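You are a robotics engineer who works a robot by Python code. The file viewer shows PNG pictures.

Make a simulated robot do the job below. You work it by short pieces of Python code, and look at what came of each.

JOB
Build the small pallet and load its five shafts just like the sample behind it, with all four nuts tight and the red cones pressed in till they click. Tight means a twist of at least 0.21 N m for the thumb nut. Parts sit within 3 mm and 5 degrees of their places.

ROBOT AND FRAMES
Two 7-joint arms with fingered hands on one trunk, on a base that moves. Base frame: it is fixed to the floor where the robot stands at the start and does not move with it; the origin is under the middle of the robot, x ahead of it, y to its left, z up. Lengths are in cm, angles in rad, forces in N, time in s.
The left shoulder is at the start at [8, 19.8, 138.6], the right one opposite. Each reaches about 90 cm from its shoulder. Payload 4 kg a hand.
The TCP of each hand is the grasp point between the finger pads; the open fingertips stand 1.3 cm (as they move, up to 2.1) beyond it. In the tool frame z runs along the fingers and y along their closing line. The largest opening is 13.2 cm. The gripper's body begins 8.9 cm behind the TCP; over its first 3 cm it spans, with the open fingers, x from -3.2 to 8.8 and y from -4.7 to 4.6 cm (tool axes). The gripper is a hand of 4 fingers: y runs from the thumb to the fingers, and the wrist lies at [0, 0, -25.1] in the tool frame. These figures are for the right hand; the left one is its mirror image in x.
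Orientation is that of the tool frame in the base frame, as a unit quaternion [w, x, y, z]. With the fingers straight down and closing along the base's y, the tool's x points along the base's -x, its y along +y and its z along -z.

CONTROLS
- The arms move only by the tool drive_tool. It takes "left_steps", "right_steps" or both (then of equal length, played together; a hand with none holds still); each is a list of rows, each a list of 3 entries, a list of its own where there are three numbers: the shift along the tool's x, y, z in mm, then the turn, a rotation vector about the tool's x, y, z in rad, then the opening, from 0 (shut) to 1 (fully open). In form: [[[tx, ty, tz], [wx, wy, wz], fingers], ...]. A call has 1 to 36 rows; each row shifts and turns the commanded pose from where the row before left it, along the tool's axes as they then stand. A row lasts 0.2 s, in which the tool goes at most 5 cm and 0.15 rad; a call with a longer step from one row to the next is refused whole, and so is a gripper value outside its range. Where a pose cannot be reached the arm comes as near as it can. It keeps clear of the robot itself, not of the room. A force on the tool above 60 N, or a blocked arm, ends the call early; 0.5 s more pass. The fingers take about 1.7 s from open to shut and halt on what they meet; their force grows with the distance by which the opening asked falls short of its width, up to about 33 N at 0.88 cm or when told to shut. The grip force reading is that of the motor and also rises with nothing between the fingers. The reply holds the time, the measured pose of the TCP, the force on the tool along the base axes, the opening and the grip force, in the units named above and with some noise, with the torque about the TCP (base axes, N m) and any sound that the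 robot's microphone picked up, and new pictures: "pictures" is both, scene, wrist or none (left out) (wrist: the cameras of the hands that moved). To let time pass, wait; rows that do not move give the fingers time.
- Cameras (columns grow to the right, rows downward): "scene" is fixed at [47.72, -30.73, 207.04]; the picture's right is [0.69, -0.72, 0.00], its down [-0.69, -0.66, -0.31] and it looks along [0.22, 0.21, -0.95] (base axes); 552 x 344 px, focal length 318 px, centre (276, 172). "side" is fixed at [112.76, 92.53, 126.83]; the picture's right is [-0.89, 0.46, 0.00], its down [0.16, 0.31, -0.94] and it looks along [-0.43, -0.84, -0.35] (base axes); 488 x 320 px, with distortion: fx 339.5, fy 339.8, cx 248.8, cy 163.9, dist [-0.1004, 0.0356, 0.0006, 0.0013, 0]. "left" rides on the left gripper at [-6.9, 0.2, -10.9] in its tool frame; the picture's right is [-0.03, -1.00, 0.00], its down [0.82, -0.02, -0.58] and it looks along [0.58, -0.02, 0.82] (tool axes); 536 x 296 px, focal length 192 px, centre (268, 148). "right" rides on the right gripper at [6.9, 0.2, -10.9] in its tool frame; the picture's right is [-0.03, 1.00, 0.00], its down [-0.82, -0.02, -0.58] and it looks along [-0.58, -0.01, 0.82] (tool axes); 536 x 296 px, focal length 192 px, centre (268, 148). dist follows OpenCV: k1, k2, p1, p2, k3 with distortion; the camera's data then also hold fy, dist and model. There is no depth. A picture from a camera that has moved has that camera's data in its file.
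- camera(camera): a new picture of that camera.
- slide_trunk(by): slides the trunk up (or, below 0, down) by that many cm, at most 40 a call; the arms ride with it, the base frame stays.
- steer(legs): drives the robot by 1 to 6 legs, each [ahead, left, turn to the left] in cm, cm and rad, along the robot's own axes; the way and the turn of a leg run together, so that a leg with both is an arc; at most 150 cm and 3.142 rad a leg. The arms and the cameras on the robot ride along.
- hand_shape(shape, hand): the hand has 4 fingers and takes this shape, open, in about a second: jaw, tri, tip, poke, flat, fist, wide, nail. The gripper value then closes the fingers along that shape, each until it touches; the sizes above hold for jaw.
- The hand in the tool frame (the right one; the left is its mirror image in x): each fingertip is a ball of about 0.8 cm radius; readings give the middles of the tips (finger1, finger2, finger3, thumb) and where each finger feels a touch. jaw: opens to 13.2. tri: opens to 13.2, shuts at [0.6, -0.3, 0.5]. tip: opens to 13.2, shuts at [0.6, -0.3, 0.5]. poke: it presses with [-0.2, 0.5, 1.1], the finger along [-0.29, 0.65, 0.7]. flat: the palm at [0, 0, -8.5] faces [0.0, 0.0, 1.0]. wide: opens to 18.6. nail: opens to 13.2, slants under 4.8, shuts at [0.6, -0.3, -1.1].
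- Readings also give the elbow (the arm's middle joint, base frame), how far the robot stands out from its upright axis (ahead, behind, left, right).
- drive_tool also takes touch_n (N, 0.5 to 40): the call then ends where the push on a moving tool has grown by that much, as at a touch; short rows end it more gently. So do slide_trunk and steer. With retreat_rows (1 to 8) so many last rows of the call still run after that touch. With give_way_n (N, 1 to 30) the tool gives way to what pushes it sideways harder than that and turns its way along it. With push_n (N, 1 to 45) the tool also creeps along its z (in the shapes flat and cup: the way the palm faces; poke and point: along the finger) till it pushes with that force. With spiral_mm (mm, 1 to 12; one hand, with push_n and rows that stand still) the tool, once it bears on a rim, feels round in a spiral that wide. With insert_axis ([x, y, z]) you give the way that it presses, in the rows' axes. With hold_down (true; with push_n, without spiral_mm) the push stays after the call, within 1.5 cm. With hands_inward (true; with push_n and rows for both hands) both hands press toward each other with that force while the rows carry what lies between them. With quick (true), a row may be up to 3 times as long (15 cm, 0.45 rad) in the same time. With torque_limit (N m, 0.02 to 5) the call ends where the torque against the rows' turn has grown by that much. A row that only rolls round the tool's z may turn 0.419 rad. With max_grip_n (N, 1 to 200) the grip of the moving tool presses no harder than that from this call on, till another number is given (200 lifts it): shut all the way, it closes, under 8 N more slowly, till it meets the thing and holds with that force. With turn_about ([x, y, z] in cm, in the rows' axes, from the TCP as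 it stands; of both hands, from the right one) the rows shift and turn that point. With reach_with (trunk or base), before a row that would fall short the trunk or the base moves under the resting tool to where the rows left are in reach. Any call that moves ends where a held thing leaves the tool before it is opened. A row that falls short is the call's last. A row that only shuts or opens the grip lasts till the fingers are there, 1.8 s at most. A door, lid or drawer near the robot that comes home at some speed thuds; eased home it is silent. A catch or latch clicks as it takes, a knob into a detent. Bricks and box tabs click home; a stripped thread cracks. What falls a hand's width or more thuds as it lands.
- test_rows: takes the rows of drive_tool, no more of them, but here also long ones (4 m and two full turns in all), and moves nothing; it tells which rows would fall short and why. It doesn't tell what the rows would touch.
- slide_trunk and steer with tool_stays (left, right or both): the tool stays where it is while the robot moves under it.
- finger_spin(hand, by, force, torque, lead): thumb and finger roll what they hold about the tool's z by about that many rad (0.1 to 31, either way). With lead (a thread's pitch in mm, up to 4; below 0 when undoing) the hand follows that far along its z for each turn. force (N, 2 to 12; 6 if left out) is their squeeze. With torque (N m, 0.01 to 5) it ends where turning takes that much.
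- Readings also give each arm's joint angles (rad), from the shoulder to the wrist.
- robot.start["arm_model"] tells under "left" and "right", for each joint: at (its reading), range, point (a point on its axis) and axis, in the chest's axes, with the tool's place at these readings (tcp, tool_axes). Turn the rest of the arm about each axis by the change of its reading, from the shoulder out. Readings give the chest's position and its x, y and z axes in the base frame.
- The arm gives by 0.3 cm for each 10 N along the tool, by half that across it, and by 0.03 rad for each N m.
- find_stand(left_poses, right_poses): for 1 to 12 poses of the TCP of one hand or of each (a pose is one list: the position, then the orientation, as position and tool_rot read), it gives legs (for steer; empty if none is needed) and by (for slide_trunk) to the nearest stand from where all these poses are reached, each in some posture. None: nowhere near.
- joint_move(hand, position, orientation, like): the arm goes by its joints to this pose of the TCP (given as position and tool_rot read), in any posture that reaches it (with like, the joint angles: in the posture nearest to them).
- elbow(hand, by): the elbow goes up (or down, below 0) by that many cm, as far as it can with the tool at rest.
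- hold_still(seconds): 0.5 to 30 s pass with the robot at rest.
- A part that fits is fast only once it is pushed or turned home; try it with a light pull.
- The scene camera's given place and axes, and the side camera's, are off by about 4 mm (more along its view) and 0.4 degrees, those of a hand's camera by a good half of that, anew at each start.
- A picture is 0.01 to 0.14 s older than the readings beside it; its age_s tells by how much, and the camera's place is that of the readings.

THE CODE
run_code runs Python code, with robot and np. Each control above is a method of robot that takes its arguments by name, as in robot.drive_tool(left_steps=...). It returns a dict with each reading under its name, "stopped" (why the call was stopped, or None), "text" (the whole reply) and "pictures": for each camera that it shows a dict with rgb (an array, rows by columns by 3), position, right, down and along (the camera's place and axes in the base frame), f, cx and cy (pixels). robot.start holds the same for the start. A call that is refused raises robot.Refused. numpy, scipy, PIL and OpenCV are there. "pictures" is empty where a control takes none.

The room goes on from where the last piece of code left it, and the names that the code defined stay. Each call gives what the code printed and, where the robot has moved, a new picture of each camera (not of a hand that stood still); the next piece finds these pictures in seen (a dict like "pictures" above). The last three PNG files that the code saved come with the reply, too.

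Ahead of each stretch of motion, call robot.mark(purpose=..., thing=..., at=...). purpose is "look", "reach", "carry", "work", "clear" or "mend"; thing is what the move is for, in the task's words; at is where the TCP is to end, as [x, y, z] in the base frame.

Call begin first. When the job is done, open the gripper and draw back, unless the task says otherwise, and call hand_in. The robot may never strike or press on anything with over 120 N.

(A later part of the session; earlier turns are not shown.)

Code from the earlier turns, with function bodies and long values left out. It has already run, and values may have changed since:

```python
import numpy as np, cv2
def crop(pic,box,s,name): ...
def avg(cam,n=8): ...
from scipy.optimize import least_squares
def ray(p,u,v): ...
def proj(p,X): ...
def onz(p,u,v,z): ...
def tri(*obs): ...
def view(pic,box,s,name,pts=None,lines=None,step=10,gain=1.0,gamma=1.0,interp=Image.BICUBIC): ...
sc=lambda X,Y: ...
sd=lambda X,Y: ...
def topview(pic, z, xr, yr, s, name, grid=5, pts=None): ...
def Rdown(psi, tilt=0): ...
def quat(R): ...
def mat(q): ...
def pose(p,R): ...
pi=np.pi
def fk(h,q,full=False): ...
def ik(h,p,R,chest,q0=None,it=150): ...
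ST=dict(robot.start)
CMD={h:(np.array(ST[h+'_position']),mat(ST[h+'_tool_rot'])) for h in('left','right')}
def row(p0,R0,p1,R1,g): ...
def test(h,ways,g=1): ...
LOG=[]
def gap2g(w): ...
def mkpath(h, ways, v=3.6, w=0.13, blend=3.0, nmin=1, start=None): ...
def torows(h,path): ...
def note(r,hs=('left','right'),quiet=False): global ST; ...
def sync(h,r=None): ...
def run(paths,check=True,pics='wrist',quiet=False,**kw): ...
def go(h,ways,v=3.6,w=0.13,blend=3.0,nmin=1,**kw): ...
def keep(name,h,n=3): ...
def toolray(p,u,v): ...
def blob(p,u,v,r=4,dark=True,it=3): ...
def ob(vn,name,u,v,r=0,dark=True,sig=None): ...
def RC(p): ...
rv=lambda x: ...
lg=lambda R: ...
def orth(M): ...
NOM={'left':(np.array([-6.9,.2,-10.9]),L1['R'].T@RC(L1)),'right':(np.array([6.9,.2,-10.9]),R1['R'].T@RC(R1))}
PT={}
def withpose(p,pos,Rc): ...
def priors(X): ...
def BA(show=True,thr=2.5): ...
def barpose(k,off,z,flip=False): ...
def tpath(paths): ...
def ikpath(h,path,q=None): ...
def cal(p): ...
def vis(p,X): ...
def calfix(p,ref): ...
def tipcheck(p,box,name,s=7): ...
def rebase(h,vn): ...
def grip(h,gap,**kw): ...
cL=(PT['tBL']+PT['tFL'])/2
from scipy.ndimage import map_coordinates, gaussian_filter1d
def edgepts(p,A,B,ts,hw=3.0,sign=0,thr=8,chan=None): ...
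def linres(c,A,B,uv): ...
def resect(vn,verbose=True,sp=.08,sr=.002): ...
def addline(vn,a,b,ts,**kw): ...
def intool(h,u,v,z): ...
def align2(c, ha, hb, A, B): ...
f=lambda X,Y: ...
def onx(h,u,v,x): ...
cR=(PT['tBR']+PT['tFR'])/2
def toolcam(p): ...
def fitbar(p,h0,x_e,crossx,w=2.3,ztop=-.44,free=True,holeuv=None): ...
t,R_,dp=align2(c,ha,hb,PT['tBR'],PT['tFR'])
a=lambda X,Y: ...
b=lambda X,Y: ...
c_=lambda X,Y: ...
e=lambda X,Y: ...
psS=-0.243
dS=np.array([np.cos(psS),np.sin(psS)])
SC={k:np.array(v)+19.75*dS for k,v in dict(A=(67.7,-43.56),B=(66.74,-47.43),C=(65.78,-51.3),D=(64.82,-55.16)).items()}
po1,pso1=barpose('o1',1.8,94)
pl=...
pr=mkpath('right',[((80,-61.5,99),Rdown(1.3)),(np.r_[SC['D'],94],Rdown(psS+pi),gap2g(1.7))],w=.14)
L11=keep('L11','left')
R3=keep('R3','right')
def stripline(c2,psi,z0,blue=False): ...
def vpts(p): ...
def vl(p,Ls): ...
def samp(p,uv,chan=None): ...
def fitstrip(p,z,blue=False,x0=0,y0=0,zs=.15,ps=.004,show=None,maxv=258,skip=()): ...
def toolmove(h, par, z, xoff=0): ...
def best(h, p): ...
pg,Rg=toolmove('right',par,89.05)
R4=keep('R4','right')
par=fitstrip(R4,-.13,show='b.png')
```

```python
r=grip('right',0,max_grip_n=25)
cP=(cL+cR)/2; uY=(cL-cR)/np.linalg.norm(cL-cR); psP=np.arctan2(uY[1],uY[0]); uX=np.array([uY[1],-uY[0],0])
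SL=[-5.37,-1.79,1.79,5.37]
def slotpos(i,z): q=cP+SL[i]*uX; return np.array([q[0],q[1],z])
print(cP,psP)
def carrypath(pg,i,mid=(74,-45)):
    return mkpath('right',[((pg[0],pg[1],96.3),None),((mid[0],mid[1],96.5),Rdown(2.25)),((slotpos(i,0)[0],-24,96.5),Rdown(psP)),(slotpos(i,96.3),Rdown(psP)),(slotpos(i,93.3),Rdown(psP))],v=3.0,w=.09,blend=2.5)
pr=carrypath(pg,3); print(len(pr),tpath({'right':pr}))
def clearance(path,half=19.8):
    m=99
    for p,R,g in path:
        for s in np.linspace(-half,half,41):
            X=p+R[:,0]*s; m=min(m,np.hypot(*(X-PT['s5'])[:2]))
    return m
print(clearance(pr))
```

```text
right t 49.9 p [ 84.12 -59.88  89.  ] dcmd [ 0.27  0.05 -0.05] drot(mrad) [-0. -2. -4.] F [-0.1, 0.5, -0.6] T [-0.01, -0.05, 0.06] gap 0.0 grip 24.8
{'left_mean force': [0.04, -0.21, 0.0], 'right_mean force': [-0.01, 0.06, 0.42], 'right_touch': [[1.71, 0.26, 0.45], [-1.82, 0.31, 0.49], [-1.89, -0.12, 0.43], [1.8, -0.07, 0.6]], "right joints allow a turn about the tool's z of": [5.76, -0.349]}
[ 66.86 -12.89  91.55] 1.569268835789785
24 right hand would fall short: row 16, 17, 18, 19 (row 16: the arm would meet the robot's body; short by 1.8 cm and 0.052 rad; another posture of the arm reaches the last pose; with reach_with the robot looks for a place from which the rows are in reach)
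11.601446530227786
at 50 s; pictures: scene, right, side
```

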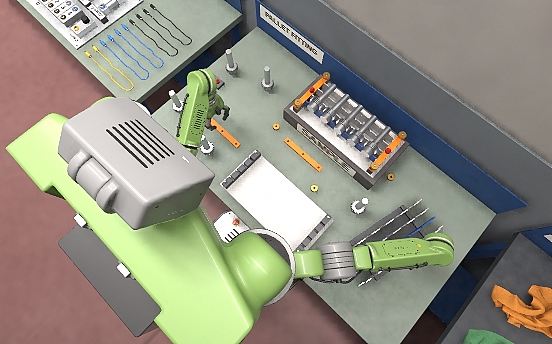

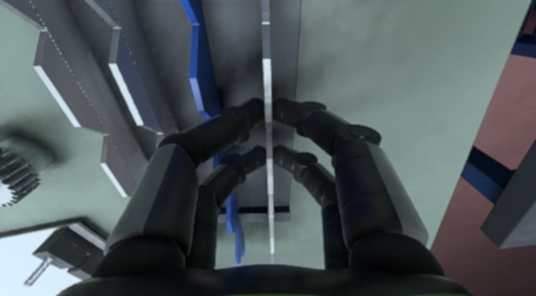

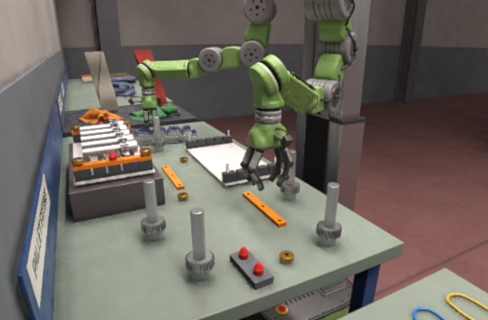

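```python
def carrypath(pg,i,xw=79):
    return mkpath('right',[((pg[0],pg[1],96.3),None),((xw+.5,-45,96.5),Rdown(2.1)),((xw,-30,96.5),Rdown(1.7)),(slotpos(i,96.4),Rdown(psP)),(slotpos(i,93.3),Rdown(psP))],v=3.0,w=.09,blend=2.5)
for xw in(77,79,81):
    pr=carrypath(pg,3,xw); tt=tpath({'right':pr}); print(xw,len(pr),tt,clearance(pr))
    if 'short' not in tt: break
robot.mark(purpose='carry',thing='steel strip',at=slotpos(3,90.6).tolist())
r=run({'right':pr})
R5=keep('R5','right'); par=fitstrip(R5,-.1,show='b.png')
def slotlines():
    Ls=[]
    for cc in(cL,cR):
        for s in SL:
            for e in(-.46,.46): Ls.append([np.r_[(cc+(s+e)*uX+k*uY)[:2],88.63] for k in(-1.1,1.1)])
    return Ls
view(cal(R5),(0,0,536,296),2.7,'a.png',step=20,pts=vpts(R5),lines=vl(R5,slotlines()))
Lx=keep('Lx','left'); view(cal(Lx),(180,190,310,270),10,'c.png',lines=vl(Lx,slotlines()))
```

```text
77 25 every row is in reach 8.191423560170797
right t 54.1 p [ 77.4  -40.06  96.41] dcmd [  5.17 -27.17   3.11] drot(mrad) [ -9.   3. 396.] F [0.1, -0.6, -3.8] T [-0.01, 0.03, 0.01] gap 0.0 grip 25.4
STOPPED stopped in row 16 (right hand): the arm was blocked (upper arm on the robot's body); the commanded pose is now the measured one
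{'right_touch': [[1.77, 0.29, 0.49], [-1.88, 0.28, 0.54], [-1.76, -0.11, 0.38], [1.8, -0.11, 0.51]], "right joints allow a turn about the tool's z of": [5.061, 0.0], 'the right upper arm leant on something, up to 72 N': '', 'hardest press of base, trunk or arm so far': '70 N', 'stops so far': 1, 'stopped in row 16 (right hand)': "the arm was blocked (upper arm on the robot's body); the commanded pose is now the measured one"}
R5 cam in tool [  6.91   0.22 -10.94] [[-0.0282, 0.9996, 0.0001], [-0.8172, -0.023, -0.5759], [-0.5756, -0.0164, 0.8176]]
strip x -0.11 y 0.18 yaw 0.0113 z -0.13 pitch 0.0002 width 0.4 res [0.1, -0.4, 0.1, 0.3, 0.1, -0.4, 0.0, 0.2, -0.5, 0.4, -0.0]
Lx cam in tool [ -6.94   0.04 -10.78] [[-0.024, -0.9997, 0.0028], [0.8155, -0.0213, -0.5783], [0.5782, -0.0115, 0.8157]]
at 54 s; hardest press of base, trunk or arm so far: 70 N; pictures: scene, right, side, b.png, a.png, c.png
```

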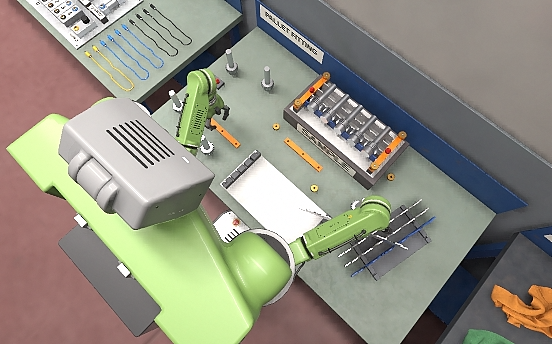

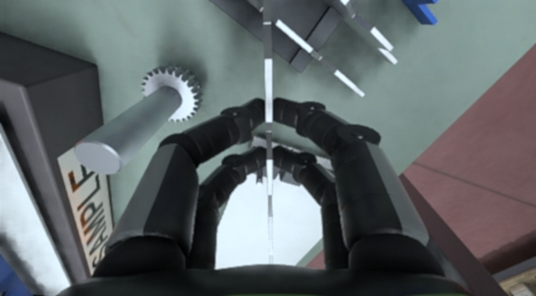

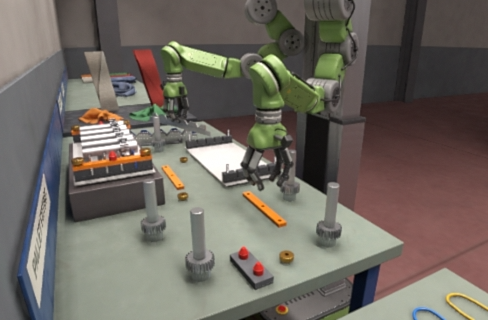

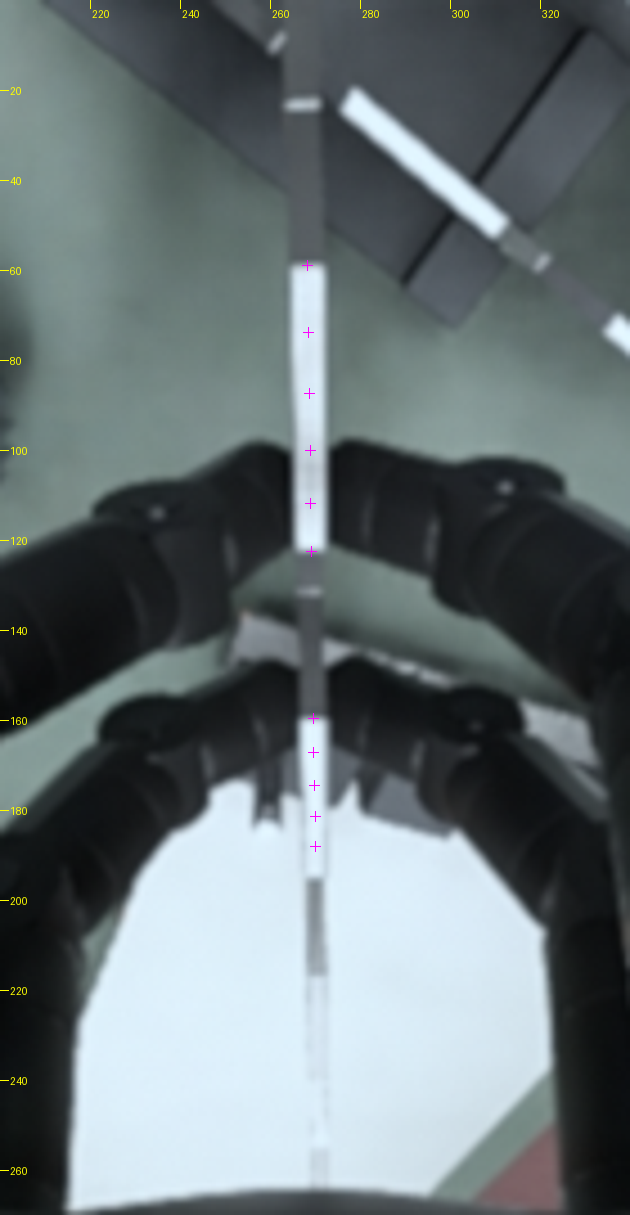

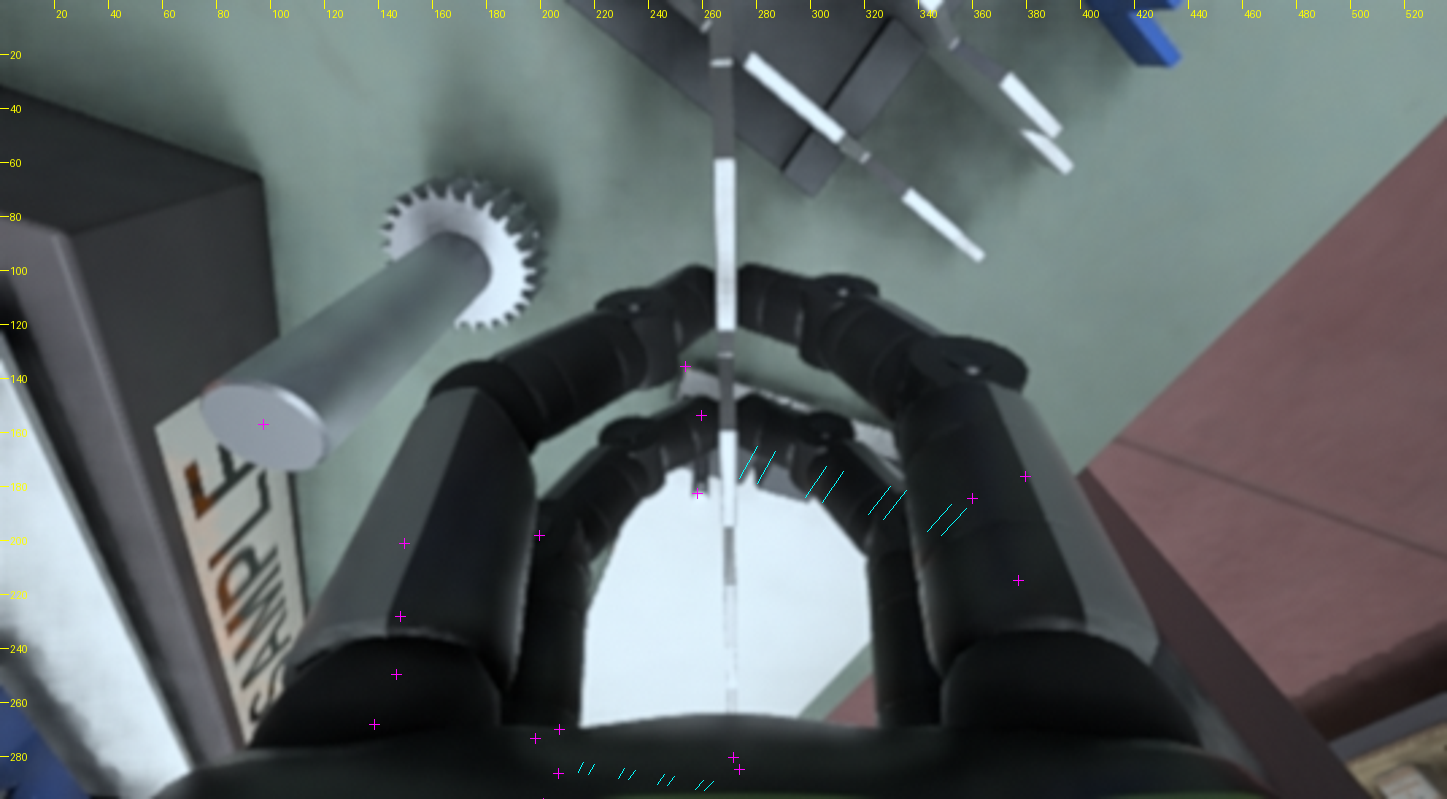

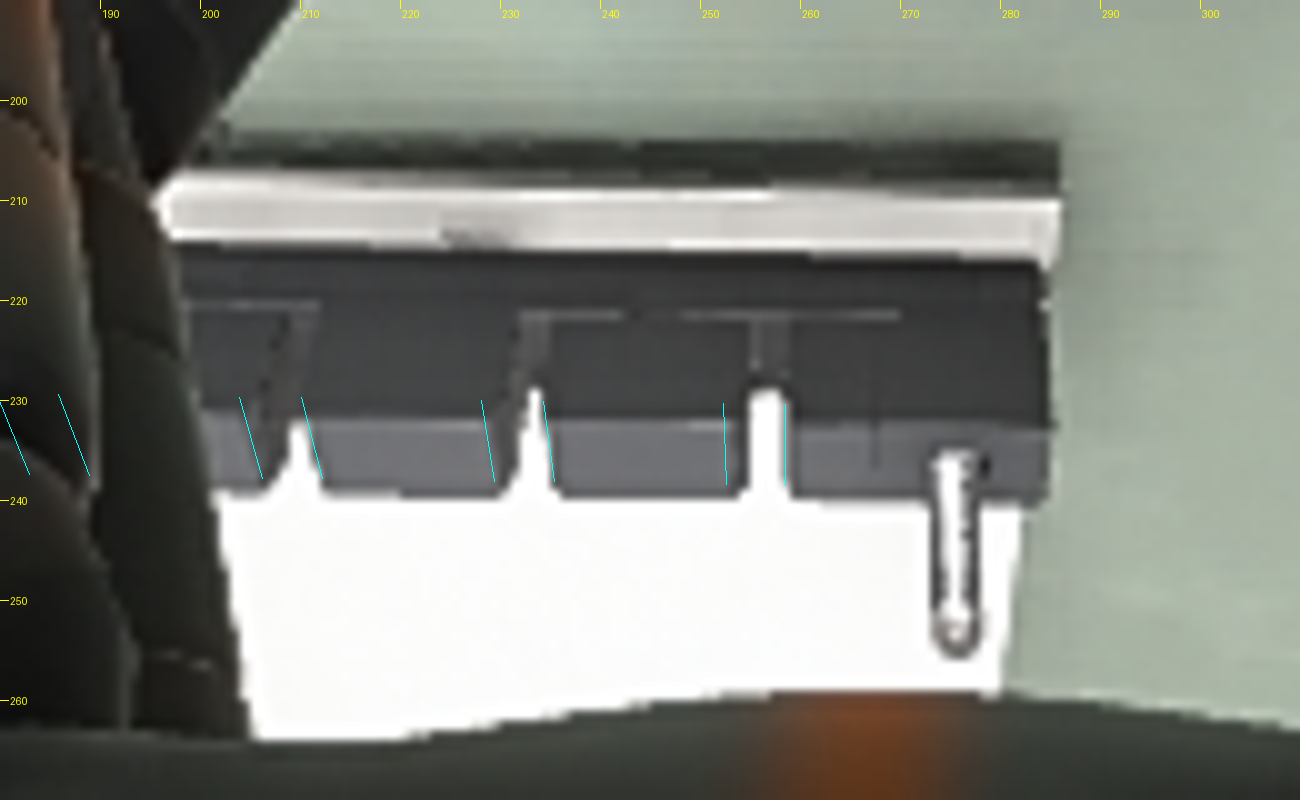

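```python
print(LOG[-1]['text'])
def j3(h,q):
    pts=fk(h,q,True)[2]; return pts[2],pts[3]
for r in LOG:
    if 'right_joint angles' in r: 
        q=r['right_joint angles']; ql=r['left_joint angles']; print(r['clock'],np.array(q),*j3('right',q),'|',np.array(ql)[:4],j3('left',ql)[0])
D,_=avg('side',1); view(D,(150,0,400,150),5,'a.png',gamma=.8)
```

```text
clock: 54.1
left_position: [73.64, 26.03, 93.84]
left_tool_rot: [0.001, -0.707, 0.707, -0.001]
left_ft_force: [-0.5, -0.9, 0.2]
left_torque: [0.02, 0.03, 0.02]
left_finger_gap: 3.8
left_grip_force: 0.0
left_shape: jaw
left_fingertips: [[-1.78, 2.6, 0.53], [1.86, 2.65, 0.58], [1.79, -2.64, 0.49], [-1.74, -2.59, 0.48]]
left_joint angles: [0.482, -0.621, 1.103, 1.466, 2.133, 2.536, -1.496]
left_elbow: [47.07, 12.37, 111.22]
right_position: [77.4, -40.06, 96.41]
right_tool_rot: [0.004, 0.832, -0.555, 0.002]
right_ft_force: [0.1, -0.6, -3.8]
right_torque: [-0.01, 0.03, 0.01]
right_finger_gap: 0.0
right_grip_force: 25.4
right_shape: jaw
right_fingertips: [[1.83, 0.79, 0.57], [-1.81, 0.73, 0.49], [-1.83, -0.57, 0.43], [1.8, -0.46, 0.46]]
right_touch: [[1.77, 0.29, 0.49], [-1.88, 0.28, 0.54], [-1.76, -0.11, 0.38], [1.8, -0.11, 0.51]]
right_joint angles: [0.367, -0.768, 1.583, 1.023, 2.278, 2.318, -1.614]
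right_elbow: [48.91, -28.9, 117.24]
right joints allow a turn about the tool's z of: [5.061, 0.0]
the right upper arm leant on something, up to 72 N
trunk travel left (down, up): [-78.9, 5.1]
robot x, y, heading: [38.14, -8.04, 0.004]
stands out: [45.1, 27.5, 43.4, 41.1]
chest position: [38.26, -8.0, 137.91]
chest axes: [[1.0, 0.0008, -0.0015], [-0.0008, 1.0, 0.0003], [0.0015, -0.0003, 1.0]]
hardest press of base, trunk or arm so far: 70 N
stops so far: 1
stopped in row 16 (right hand): the arm was blocked (upper arm on the robot's body); the commanded pose is now the measured one
1.9 [-0.18 -0.55  1.63  0.97  1.86  2.84  0.47] [ -0.79 -21.32 -14.31] [ 15.48 -18.39 -18.99] | [-0.13 -1.    1.58  1.42] [-6.15 21.52 -9.09]
5.1 [-0.18 -0.55  1.63  0.97  1.86  2.84  0.47] [ -0.76 -21.31 -14.33] [ 15.51 -18.39 -19.01] | [-0.13 -1.    1.58  1.42] [-6.13 21.56 -9.1 ]
9.3 [ 0.97 -0.28  1.43  0.83  2.08  2.6  -0.22] [  5.21 -15.9  -16.11] [ 14.71 -29.72 -19.79] | [ 0.52 -0.29  0.99  1.23] [  3.65  17.32 -16.06]
11.7 [ 0.97 -0.28  1.43  0.83  2.08  2.6  -0.23] [  5.23 -15.92 -16.12] [ 14.73 -29.76 -19.76] | [ 0.36 -0.35  0.79  1.37] [  2.52  17.71 -15.77]
13.2 [ 0.97 -0.28  1.43  0.83  2.08  2.6  -0.23] [  5.23 -15.92 -16.12] [ 14.73 -29.76 -19.76] | [ 0.36 -0.35  0.79  1.37] [  2.53  17.72 -15.78]
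17.6 [ 0.97 -0.28  1.45  0.81  2.09  2.59 -0.22] [  5.2  -15.88 -16.11] [ 14.74 -29.76 -19.48] | [-0.27 -0.99  1.23  1.65] [-5.7  23.45 -9.19]
22.1 [ 0.97 -0.28  1.45  0.81  2.09  2.59 -0.22] [  5.2  -15.88 -16.11] [ 14.74 -29.76 -19.48] | [-0.26 -0.88  1.01  1.64] [ -4.65  23.1  -10.69]
23.2 [ 0.97 -0.28  1.45  0.81  2.09  2.59 -0.22] [  5.2  -15.88 -16.11] [ 14.74 -29.76 -19.48] | [-0.26 -0.88  1.01  1.64] [ -4.65  23.1  -10.69]
26.3 [ 0.97 -0.29  1.45  0.81  2.09  2.59 -0.22] [  5.15 -15.79 -16.08] [ 14.65 -29.7  -19.48] | [0.07 0.26 0.83 0.67] [ 12.11  20.02 -16.21]
28.0 [ 0.97 -0.29  1.45  0.81  2.09  2.59 -0.22] [  5.17 -15.83 -16.09] [ 14.69 -29.71 -19.49] | [ 0.08 -0.01  0.85  0.85] [  7.65  19.73 -16.77]
30.0 [ 0.97 -0.29  1.45  0.81  2.09  2.59 -0.22] [  5.17 -15.83 -16.09] [ 14.69 -29.72 -19.46] | [ 0.08 -0.01  0.85  0.84] [  7.65  19.73 -16.77]
34.8 [ 0.97 -0.29  1.45  0.81  2.09  2.59 -0.22] [  5.14 -15.8  -16.08] [ 14.68 -29.68 -19.48] | [-1.02 -0.09  0.95  1.07] [  7.03  21.09 -16.69]
36.3 [ 0.97 -0.29  1.45  0.81  2.09  2.59 -0.22] [  5.13 -15.8  -16.07] [ 14.69 -29.65 -19.48] | [-1.21  0.03  0.83  1.05] [  8.04  19.26 -16.76]
40.6 [ 0.97 -0.29  1.45  0.81  2.09  2.59 -0.22] [  5.15 -15.83 -16.09] [ 14.72 -29.7  -19.46] | [-1.21  0.09  0.63  1.05] [  8.37  18.4  -16.71]
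42.3 [ 0.97 -0.29  1.45  0.81  2.09  2.59 -0.22] [  5.14 -15.81 -16.08] [ 14.7  -29.66 -19.48] | [-1.21  0.09  0.63  1.05] [  8.37  18.38 -16.71]
47.6 [ 0.71  0.1   1.25  0.28  2.48  1.99 -2.69] [  9.08 -20.81 -16.7 ] [ 22.12 -31.99 -16.95] | [ 0.48 -0.61  1.08  1.48] [ -0.66  15.29 -13.76]
48.8 [ 0.7   0.13  1.09  0.3   2.56  1.85 -2.62] [  9.57 -21.22 -16.63] [ 22.53 -32.24 -18.98] | [ 0.48 -0.61  1.08  1.48] [ -0.66  15.29 -13.76]
49.9 [ 0.7   0.13  1.09  0.31  2.56  1.85 -2.62] [  9.56 -21.21 -16.63] [ 22.52 -32.23 -19.  ] | [ 0.48 -0.61  1.07  1.48] [ -0.63  15.3  -13.78]
54.1 [ 0.37 -0.77  1.58  1.02  2.28  2.32 -1.61] [ -3.04 -15.58 -12.07] [ 10.69 -20.85 -20.95] | [ 0.48 -0.62  1.1   1.47] [ -0.8   15.21 -13.64]
at 54 s; hardest press of base, trunk or arm so far: 70 N; pictures: a.png
```

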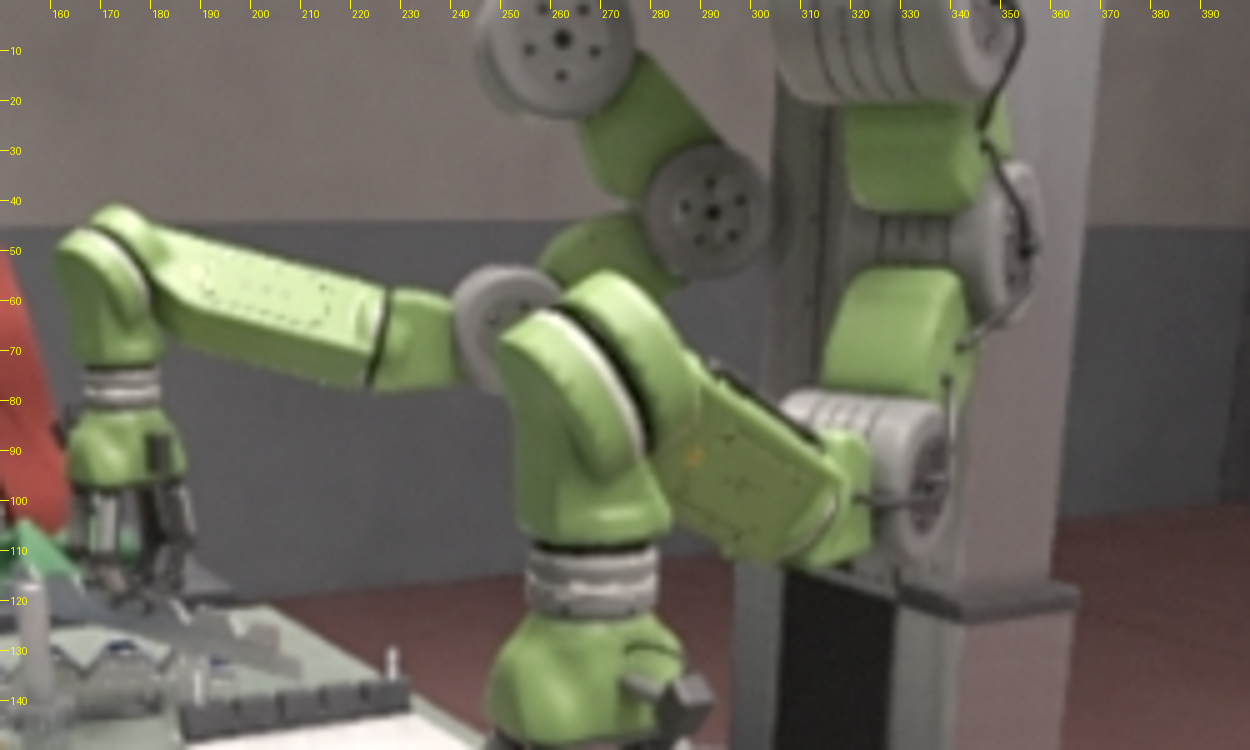

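```python
CH=np.array([38.24,-8.02,137.9])
def colclear(h,q):
    # distance of the joint-3 housing to the column, zero at the measured contact
    P,R,pts,ax=fk(h,q,True); a=ax[2][:2]; n=np.array([-a[1],a[0]]); best_=99
    for s in(-1,1):
        for k in np.linspace(-1,1,9):
            for X in (pts[2][:2]+a*4.5*s+n*5.5*k, pts[2][:2]+a*4.5*k+n*5.5*s):
                dx=X[0]-COLX; dy=abs(X[1])-COLY
                best_=min(best_,np.hypot(max(dx,0),max(dy,0))+min(max(dx,dy),0))
    return best_
qc=np.array(ST['right_joint angles'])
COLY=14.;COLX=-9
for COLY in(11,12,13,14,15):
    xs=np.arange(-12,-3,.1); v=[]
    for COLX in xs: v.append(colclear('right',qc))
    COLX=xs[np.argmin(np.abs(v))]
    print(COLY,round(COLX,1),'row6',round(colclear('left',[0.16,-0.78,1.43,1.36,1.98,2.72,-2.24]),1),'start',round(colclear('left',[-.13,-1,1.58,1.42,2,2.6,-2.5]),1),'left now',round(colclear('left',ST['left_joint angles']),1))
sv=CMD['right']; CMD['right']=(pg,Rg)
out=ikpath('right',pr,np.array([0.7,0.13,1.09,0.31,2.56,1.85,-2.62])); CMD['right']=sv
for (p,R,g),(q,e,pts) in list(zip(pr,out))[8:20]: print(p,q,pts[2]-CH)
```

```text
11 -7.0 row6 1.5 start 6.1 left now 2.0
12 -7.4 row6 0.5 start 5.2 left now 1.8
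13 -7.8 row6 -0.5 start 4.2 left now 1.7
14 -8.2 row6 -0.3 start 3.3 left now 1.6
15 -8.6 row6 -0.2 start 2.3 left now 1.5
[ 79.73 -50.23  96.43] [ 0.59 -0.43  1.6   0.59  2.37  2.19 -2.17] [  1.97 -15.83 -15.22]
[ 79.03 -48.59  96.45] [ 0.56 -0.52  1.63  0.65  2.36  2.21 -2.07] [  0.81 -15.31 -14.57]
[ 78.31 -46.9   96.47] [ 0.54 -0.6   1.66  0.72  2.35  2.22 -1.96] [ -0.33 -14.9  -13.83]
[ 77.67 -45.12  96.49] [ 0.5  -0.68  1.66  0.81  2.34  2.24 -1.85] [ -1.36 -14.7  -13.09]
[ 77.42 -42.52  96.5 ] [ 0.44 -0.74  1.65  0.89  2.32  2.27 -1.72] [ -2.44 -14.92 -12.35]
[ 77.32 -39.6   96.5 ] [ 0.36 -0.8   1.65  0.96  2.31  2.28 -1.58] [ -3.43 -15.49 -11.67]
[ 77.22 -36.6   96.5 ] [ 0.28 -0.84  1.63  1.03  2.3   2.3  -1.42] [ -4.23 -16.34 -11.15]
[ 77.12 -33.68  96.5 ] [ 0.19 -0.87  1.61  1.09  2.29  2.32 -1.27] [ -4.76 -17.37 -10.82]
[ 76.98 -30.76  96.5 ] [ 0.1  -0.88  1.59  1.14  2.27  2.34 -1.12] [ -5.07 -18.52 -10.66]
[ 76.39 -27.83  96.49] [ 0.   -0.91  1.57  1.19  2.26  2.35 -0.99] [ -5.36 -19.74 -10.36]
[ 75.61 -25.    96.47] [-0.09 -0.92  1.55  1.23  2.25  2.37 -0.88] [ -5.5  -21.02 -10.11]
[ 74.82 -22.17  96.45] [-0.19 -0.93  1.53  1.26  2.24  2.38 -0.77] [ -5.36 -22.34 -10.05]
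at 54 s; hardest press of base, trunk or arm so far: 70 N; pictures: none, as the robot has not moved
```

```python
COLY,COLX=13.5,-8.0
def pathclear(h,path,q=None):
    o=ikpath(h,path,q); cl=[colclear(h,q_) for q_,e,_ in o]
    return round(min(cl),1),int(np.argmin(cl)),round(max(e for _,e,_ in o),4),o[-1][0],round(min(p_[3][2] for _,_,p_ in o),1)
robot.mark(purpose='mend',thing='steel strip',at=[77.4,-40.0,96.4])
r=robot.elbow(hand='right',by=-6); note(r,['right']); q=r['right_joint angles']; print(q,r['right_elbow'],colclear('right',q))
pr=mkpath('right',[((78.5,-29,96.5),Rdown(1.7)),(slotpos(3,96.4),Rdown(psP)),(slotpos(3,93.3),Rdown(psP))],v=3.0,w=.09,blend=2.5)
print(pathclear('right',pr),tpath({'right':pr}),clearance(pr))
```

```text
right t 55.0 p [ 77.38 -40.05  96.39] dcmd [-0.02  0.01 -0.02] drot(mrad) [0. 0. 0.] F [0.1, 0.1, -3.8] T [-0.02, 0.03, 0.01] gap 0.0 grip 24.8
{'right_touch': [[1.76, 0.32, 0.48], [-1.82, 0.31, 0.5], [-1.78, -0.08, 0.44], [1.79, -0.13, 0.53]], 'the right upper arm leant on something, up to 57 N': '', 'hardest press of base, trunk or arm so far': '70 N', 'stops so far': 1}
[0.367, -0.768, 1.583, 1.023, 2.278, 2.318, -1.614] [48.91, -28.9, 117.24] 0.10361571454668095
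(np.float64(-0.6), 2, np.float64(0.0), array([-0.52, -0.75,  1.26,  1.36,  2.24,  2.39, -0.39]), np.float64(112.7)) every row is in reach 6.772971638379521
at 55 s; hardest press of base, trunk or arm so far: 70 N; pictures: scene, side
```

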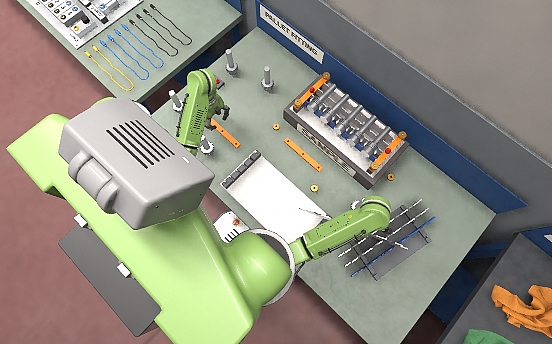

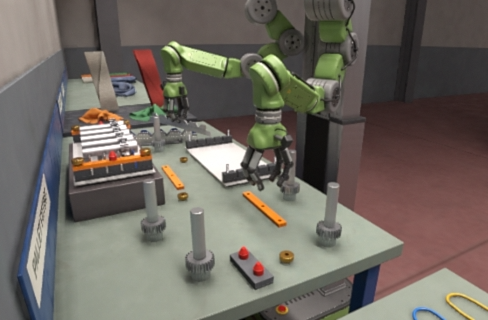

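```python
print(r['text'][-400:])
p,R=CMD['right']
for tg in[(79.5,-41,96.0),(80,-43,95.8),(80,-45,95.8)]:
    pp=mkpath('right',[(tg,R)],v=2,blend=1.5); o=ikpath('right',pp); print(tg,[round(colclear('right',q),2) for q,_,_ in o],clearance(pp),tpath({'right':pp}))
robot.mark(purpose='mend',thing='steel strip',at=[80,-43,95.8])
r=go('right',[((80,-43,95.8),Rdown(2.0))],v=2,blend=1.5,pics=None); q=r['right_joint angles']; print(q,r['right_elbow'],colclear('right',q))
```

```text
4]
right_elbow: [48.91, -28.9, 117.24]
the right upper arm leant on something, up to 57 N
trunk travel left (down, up): [-78.9, 5.1]
robot x, y, heading: [38.14, -8.04, 0.004]
stands out: [45.1, 27.5, 43.5, 41.1]
chest position: [38.25, -7.99, 137.9]
chest axes: [[1.0, 0.0008, -0.0014], [-0.0008, 1.0, 0.0002], [0.0014, -0.0002, 1.0]]
hardest press of base, trunk or arm so far: 70 N
stops so far: 1
(79.5, -41, 96.0) [np.float64(0.35), np.float64(1.19), np.float64(1.57)] 7.808383843975284 every row is in reach
(80, -43, 95.8) [np.float64(0.59), np.float64(1.8), np.float64(2.48)] 8.115899746027486 every row is in reach
(80, -45, 95.8) [np.float64(0.46), np.float64(1.45), np.float64(2.44), np.float64(3.03)] 8.882603038960596 every row is in reach
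right t 56.1 p [ 80.02 -43.03  95.71] dcmd [ 0.02 -0.03 -0.09] drot(mrad) [-1.  3. -2.] F [0.1, -0.7, -4.2] T [-0.02, 0.0, 0.03] gap 0.0 grip 24.6
{'right_touch': [[1.81, 0.34, 0.57], [-1.8, 0.32, 0.51], [-1.86, -0.12, 0.42], [1.87, -0.02, 0.49]], "right joints allow a turn about the tool's z of": [5.061, -1.396], 'the right upper arm leant on something, up to 57 N': '', 'hardest press of base, trunk or arm so far': '70 N', 'stops so far': 1}
[0.424, -0.565, 1.501, 0.895, 2.29, 2.313, -1.703] [52.33, -30.6, 116.76] 2.555107939685084
at 56 s; hardest press of base, trunk or arm so far: 70 N; pictures: scene, right, side
```

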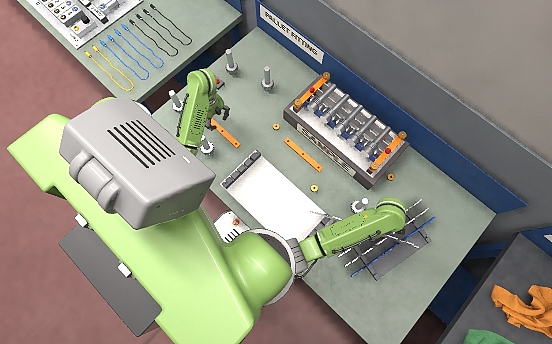

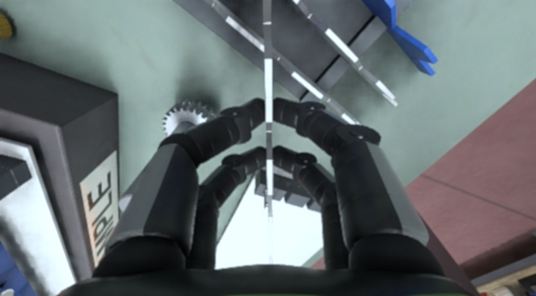

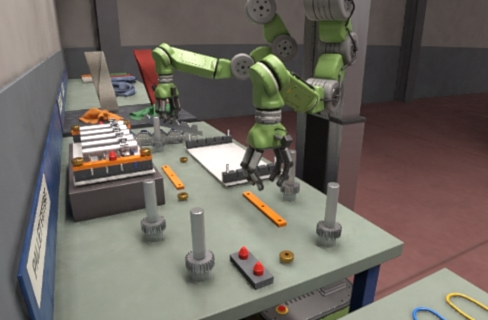

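```python
def elbowq(h,q,dz):
    q=np.array(q,float); P0,R0_,pts,_=fk(h,q,True); z=pts[3][2]+dz
    for i in range(60):
        P,R,pts,ax=fk(h,q,True); J=np.r_[np.cross(ax,P-pts).T/30,ax.T]; n=np.linalg.svd(J)[2][-1]
        g=(fk(h,q+1e-3*n,True)[2][3][2]-pts[3][2])/1e-3; st=np.clip((z-pts[3][2])/g,-.05,.05)
        q=ik(h,P0,R0_,np.zeros(3),q+st*n)[0]
    return q
def simcycle(q,xw,zc=95.9):
    sv=CMD['right']; res=[]
    pth=mkpath('right',[((xw,-29,zc),Rdown(1.7)),(slotpos(3,zc),Rdown(psP)),(slotpos(3,90.6),Rdown(psP))]); o=pathclear('right',pth,q); res.append((o[0],o[2],o[4])); q=o[3]
    for k,i in(('B',2),('C',0),('A',1)):
        st=pth[-1][:2]; pgk=np.r_[SC[k],89]
        pth=mkpath('right',[(st[0]+[0,0,3.5],None),((xw,-30,94),Rdown(2.1)),((xw+.5,-45,94),Rdown(2.6)),(pgk+[0,0,5],Rdown(2.9)),(pgk,None)],start=st); o=pathclear('right',pth,q); res.append((o[0],o[2],o[4])); q=o[3]
        pth=mkpath('right',[((pgk[0],pgk[1],zc),None),((xw+1,-45,zc),Rdown(2.1)),((xw,-30,zc),Rdown(1.7)),(slotpos(i,zc),Rdown(psP)),(slotpos(i,90.6),None)],start=pth[-1][:2]); o=pathclear('right',pth,q); res.append((o[0],o[2],o[4])); q=o[3]
    return [tuple(float(x) for x in a) for a in res]
q0=np.array(ST['right_joint angles'])
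for dz,el in((0,0),(5,0),(0,-5),(5,-4)):
    CH=np.array([38.24,-8.02,137.9+dz]); q=ik('right',*CMD['right'],CH,q0)[0]
    if el: q=elbowq('right',q,el)
    print(dz,el,q,simcycle(q,78))
CH=np.array([38.24,-8.02,137.9])
```

```text
0 0 [ 0.42 -0.56  1.49  0.89  2.29  2.31 -1.7 ] [(-0.4, 0.0, 111.4), (-0.4, 0.0, 111.7), (0.0, 0.0001, 111.1), (-0.2, 0.0001, 111.5), (-0.0, 0.0001, 111.2), (0.1, 0.0001, 111.6), (-0.2, 0.0001, 110.6)]
5 0 [ 0.42 -0.51  1.33  0.92  2.39  2.16 -1.6 ] [(0.3, 0.0, 115.4), (0.4, 0.0, 115.7), (0.2, 0.0001, 115.5), (0.1, 0.0001, 115.7), (0.4, 0.0001, 116.1), (0.1, 0.0001, 116.4), (0.3, 0.0001, 115.5)]
0 -5 [ 0.42 -0.35  1.05  1.29  2.03  2.65 -1.96] [(2.7, 0.0001, 106.3), (2.4, 0.0001, 106.7), (2.4, 0.0001, 106.3), (2.3, 0.0001, 106.7), (2.1, 0.0002, 106.5), (2.1, 0.0001, 106.7), (2.3, 0.0001, 106.4)]
5 -4 [ 0.42 -0.34  0.96  1.26  2.24  2.38 -1.75] [(2.8, 0.0, 111.5), (2.9, 0.0, 111.7), (2.9, 0.0, 111.2), (3.2, 0.0, 111.4), (2.9, 0.0001, 111.5), (3.4, 0.0001, 111.6), (3.6, 0.0001, 110.5)]
at 56 s; hardest press of base, trunk or arm so far: 70 N; pictures: none, as the robot has not moved
```

```python
robot.mark(purpose='mend',thing='steel strip',at=[80,-43,95.8])
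r=robot.elbow(hand='right',by=-6); note(r,['right']); q=r['right_joint angles']; print(q,r['right_elbow'],colclear('right',q))
pr=mkpath('right',[((78.5,-29,95.9),Rdown(1.7)),(slotpos(3,95.9),Rdown(psP)),(slotpos(3,93.3),Rdown(psP))],v=3.0,w=.09,blend=2.5)
print(pathclear('right',pr),tpath({'right':pr}),clearance(pr))
```

```text
right t 57.6 p [ 80.01 -43.    95.72] dcmd [ 0.01  0.   -0.08] drot(mrad) [-2.  1. -2.] F [0.7, 0.5, -4.2] T [0.01, -0.02, 0.02] gap 0.0 grip 25.0
{'right_touch': [[1.82, 0.21, 0.47], [-1.83, 0.31, 0.49], [-1.78, -0.12, 0.33], [1.79, -0.11, 0.44]], 'hardest press of base, trunk or arm so far': '70 N', 'stops so far': 1}
[0.422, -0.539, 1.436, 0.96, 2.26, 2.358, -1.731] [51.88, -30.37, 115.6] 2.930164446881225
(np.float64(0.4), 4, np.float64(0.0), array([-0.52, -0.69,  1.15,  1.45,  2.18,  2.47, -0.44]), np.float64(111.5)) every row is in reach 6.341932868701935
at 58 s; hardest press of base, trunk or arm so far: 70 N; pictures: scene, side
```

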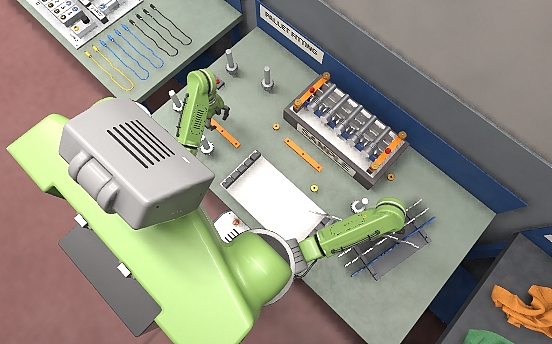

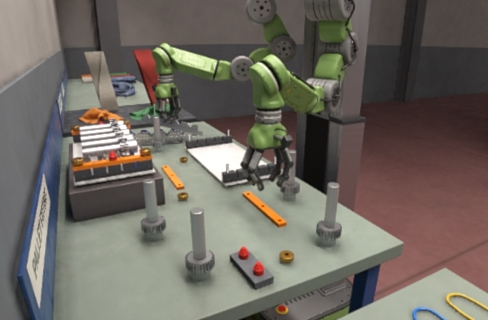

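```python
print(r['text'][-500:])
q0=np.array(ST['right_joint angles']); ql=np.array(ST['left_joint angles'])
for dx,dy in((-4,0),(-6,0),(-8,0),(-5,-5)):
    CH=np.array([38.24+dx,-8.02+dy,137.9]); q=ik('right',*CMD['right'],CH,q0)[0]; q2=ik('left',*CMD['left'],CH,ql)[0]
    print(dx,dy,q,round(colclear('left',q2),1),simcycle(q,78))
CH=np.array([38.24,-8.02,137.9])
```

```text
[1.82, 0.21, 0.47], [-1.83, 0.31, 0.49], [-1.78, -0.12, 0.33], [1.79, -0.11, 0.44]]
right_joint angles: [0.422, -0.539, 1.436, 0.96, 2.26, 2.358, -1.731]
right_elbow: [51.88, -30.37, 115.6]
trunk travel left (down, up): [-78.9, 5.1]
robot x, y, heading: [38.14, -8.04, 0.004]
stands out: [47.7, 27.5, 43.4, 44.1]
chest position: [38.28, -8.01, 137.9]
chest axes: [[1.0, 0.0008, -0.0016], [-0.0008, 1.0, 0.0003], [0.0016, -0.0003, 1.0]]
hardest press of base, trunk or arm so far: 70 N
stops so far: 1
-4 0 [ 0.38 -0.34  1.35  0.83  2.28  2.34 -1.68] 3.8 [(2.1, 0.0, 110.7), (2.0, 0.0001, 111.1), (2.1, 0.0, 110.3), (2.0, 0.0001, 110.7), (1.9, 0.0001, 110.1), (1.8, 0.0001, 110.5), (2.0, 0.0, 109.7)]
-6 0 [ 0.36 -0.24  1.3   0.78  2.29  2.32 -1.65] 5.0 [(3.3, 0.0, 110.9), (3.2, 0.0001, 111.3), (2.9, 0.0, 110.5), (3.0, 0.0001, 110.9), (2.4, 0.0001, 110.3), (2.6, 0.0001, 110.6), (2.8, 0.0, 110.0)]
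-8 0 [ 0.35 -0.15  1.24  0.73  2.3   2.3  -1.62] 6.3 [(4.3, 0.0, 111.2), (4.2, 0.0001, 111.5), (3.7, 0.0, 110.7), (3.7, 0.0001, 111.1), (3.1, 0.0001, 110.5), (3.0, 0.0001, 110.8), (3.4, 0.0, 110.4)]
-5 -5 [ 0.26 -0.37  1.34  0.88  2.26  2.36 -1.57] 5.5 [(3.3, 0.0, 110.7), (2.8, 0.0, 111.0), (3.1, 0.0, 110.0), (2.9, 0.0, 110.4), (3.2, 0.0, 109.2), (3.1, 0.0, 109.6), (3.5, 0.0, 108.9)]
at 58 s; hardest press of base, trunk or arm so far: 70 N; pictures: none, as the robot has not moved
```

```python
robot.mark(purpose='mend',thing='steel strip',at=[80,-43,95.8])
r=robot.steer(legs=[[-7,0,0]],tool_stays='both'); note(r); CH=np.array(r['chest position']); print(CH,r['robot x, y, heading'],r['right_joint angles'],colclear('right',r['right_joint angles']),colclear('left',r['left_joint angles']))
sync('left');sync('right')
_run=run
def run(paths,minclear=1.5,**kw):
    global CH
    CH=np.array(ST['chest position'])
    for h,p in paths.items():
        if len(p)>2 and kw.get('check',True):
            o=pathclear(h,p)
            if o[0]<minclear: print(h,o); raise Exception('too near the column')
    return _run(paths,**kw)
pr=mkpath('right',[((77.5,-30,95.9),Rdown(1.7)),(slotpos(3,95.9),Rdown(psP)),(slotpos(3,93.3),Rdown(psP))],v=3.0,w=.09,blend=2.5)
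print(pathclear('right',pr),clearance(pr))
robot.mark(purpose='carry',thing='steel strip',at=slotpos(3,90.6).tolist())
r=run({'right':pr})
R5=keep('R5','right'); par=fitstrip(R5,-.1,show='b.png')
view(cal(R5),(0,0,536,296),2.7,'a.png',step=20,pts=vpts(R5),lines=vl(R5,slotlines()))
Lx=keep('Lx','left'); view(cal(Lx),(180,190,310,270),10,'c.png',lines=vl(Lx,slotlines()))
```

```text
left t 60.1 p [73.45 25.98 93.82] dcmd [-0.01  0.1  -0.18] drot(mrad) [-4. -1. -1.] F [0.6, -0.2, 0.8] T [-0.02, 0.0, -0.01] gap 3.8 grip 0.1
right t 60.1 p [ 79.8  -42.93  95.85] dcmd [-0.2   0.07  0.05] drot(mrad) [-1.  3.  1.] F [-0.4, -0.4, -4.9] T [0.01, -0.02, 0.02] gap 0.0 grip 24.7
{'right_touch': [[1.81, 0.34, 0.43], [-1.8, 0.26, 0.42], [-1.72, -0.13, 0.44], [1.81, -0.13, 0.48]], 'hardest press of base, trunk or arm so far': '70 N', 'stops so far': 1}
[ 31.15  -7.96 137.92] [30.9, -8.08, -0.003] [0.358, -0.206, 1.272, 0.77, 2.286, 2.321, -1.642] 8.118752418107412 5.692559996646072
(np.float64(3.6), 5, np.float64(0.0), array([-0.42, -0.44,  1.13,  1.21,  2.21,  2.44, -0.52]), np.float64(112.0)) 7.202301096792395
right t 63.7 p [ 72.23 -12.98  93.37] dcmd [-0.   -0.09  0.07] drot(mrad) [ 1. -1. -4.] F [-0.3, -0.4, -4.7] T [-0.02, -0.02, -0.01] gap 0.0 grip 24.8
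{'right_touch': [[1.82, 0.3, 0.46], [-1.8, 0.31, 0.47], [-1.79, -0.05, 0.41], [1.84, -0.09, 0.49]], "right joints allow a turn about the tool's z of": [3.84, -2.618], 'hardest press of base, trunk or arm so far': '70 N', 'stops so far': 1}
R5 cam in tool [  6.84   0.17 -10.94] [[-0.0236, 0.9997, 0.0026], [-0.8158, -0.0178, -0.578], [-0.5777, -0.0159, 0.816]]
strip x -0.13 y 0.14 yaw 0.0081 z -0.11 pitch 0.0001 width 0.44 res [0.7, 0.5, -0.6, -0.6, 0.2, 0.2, -0.3, -0.0, 0.4, -5.0, 0.2, 0.1, 0.7, -0.3, -0.3, 0.4, -0.1]
Lx cam in tool [ -6.95   0.24 -10.88] [[-0.0264, -0.9996, 0.0003], [0.8161, -0.0217, -0.5774], [0.5772, -0.015, 0.8165]]
at 64 s; hardest press of base, trunk or arm so far: 70 N; pictures: scene, right, side, b.png, a.png, c.png
```

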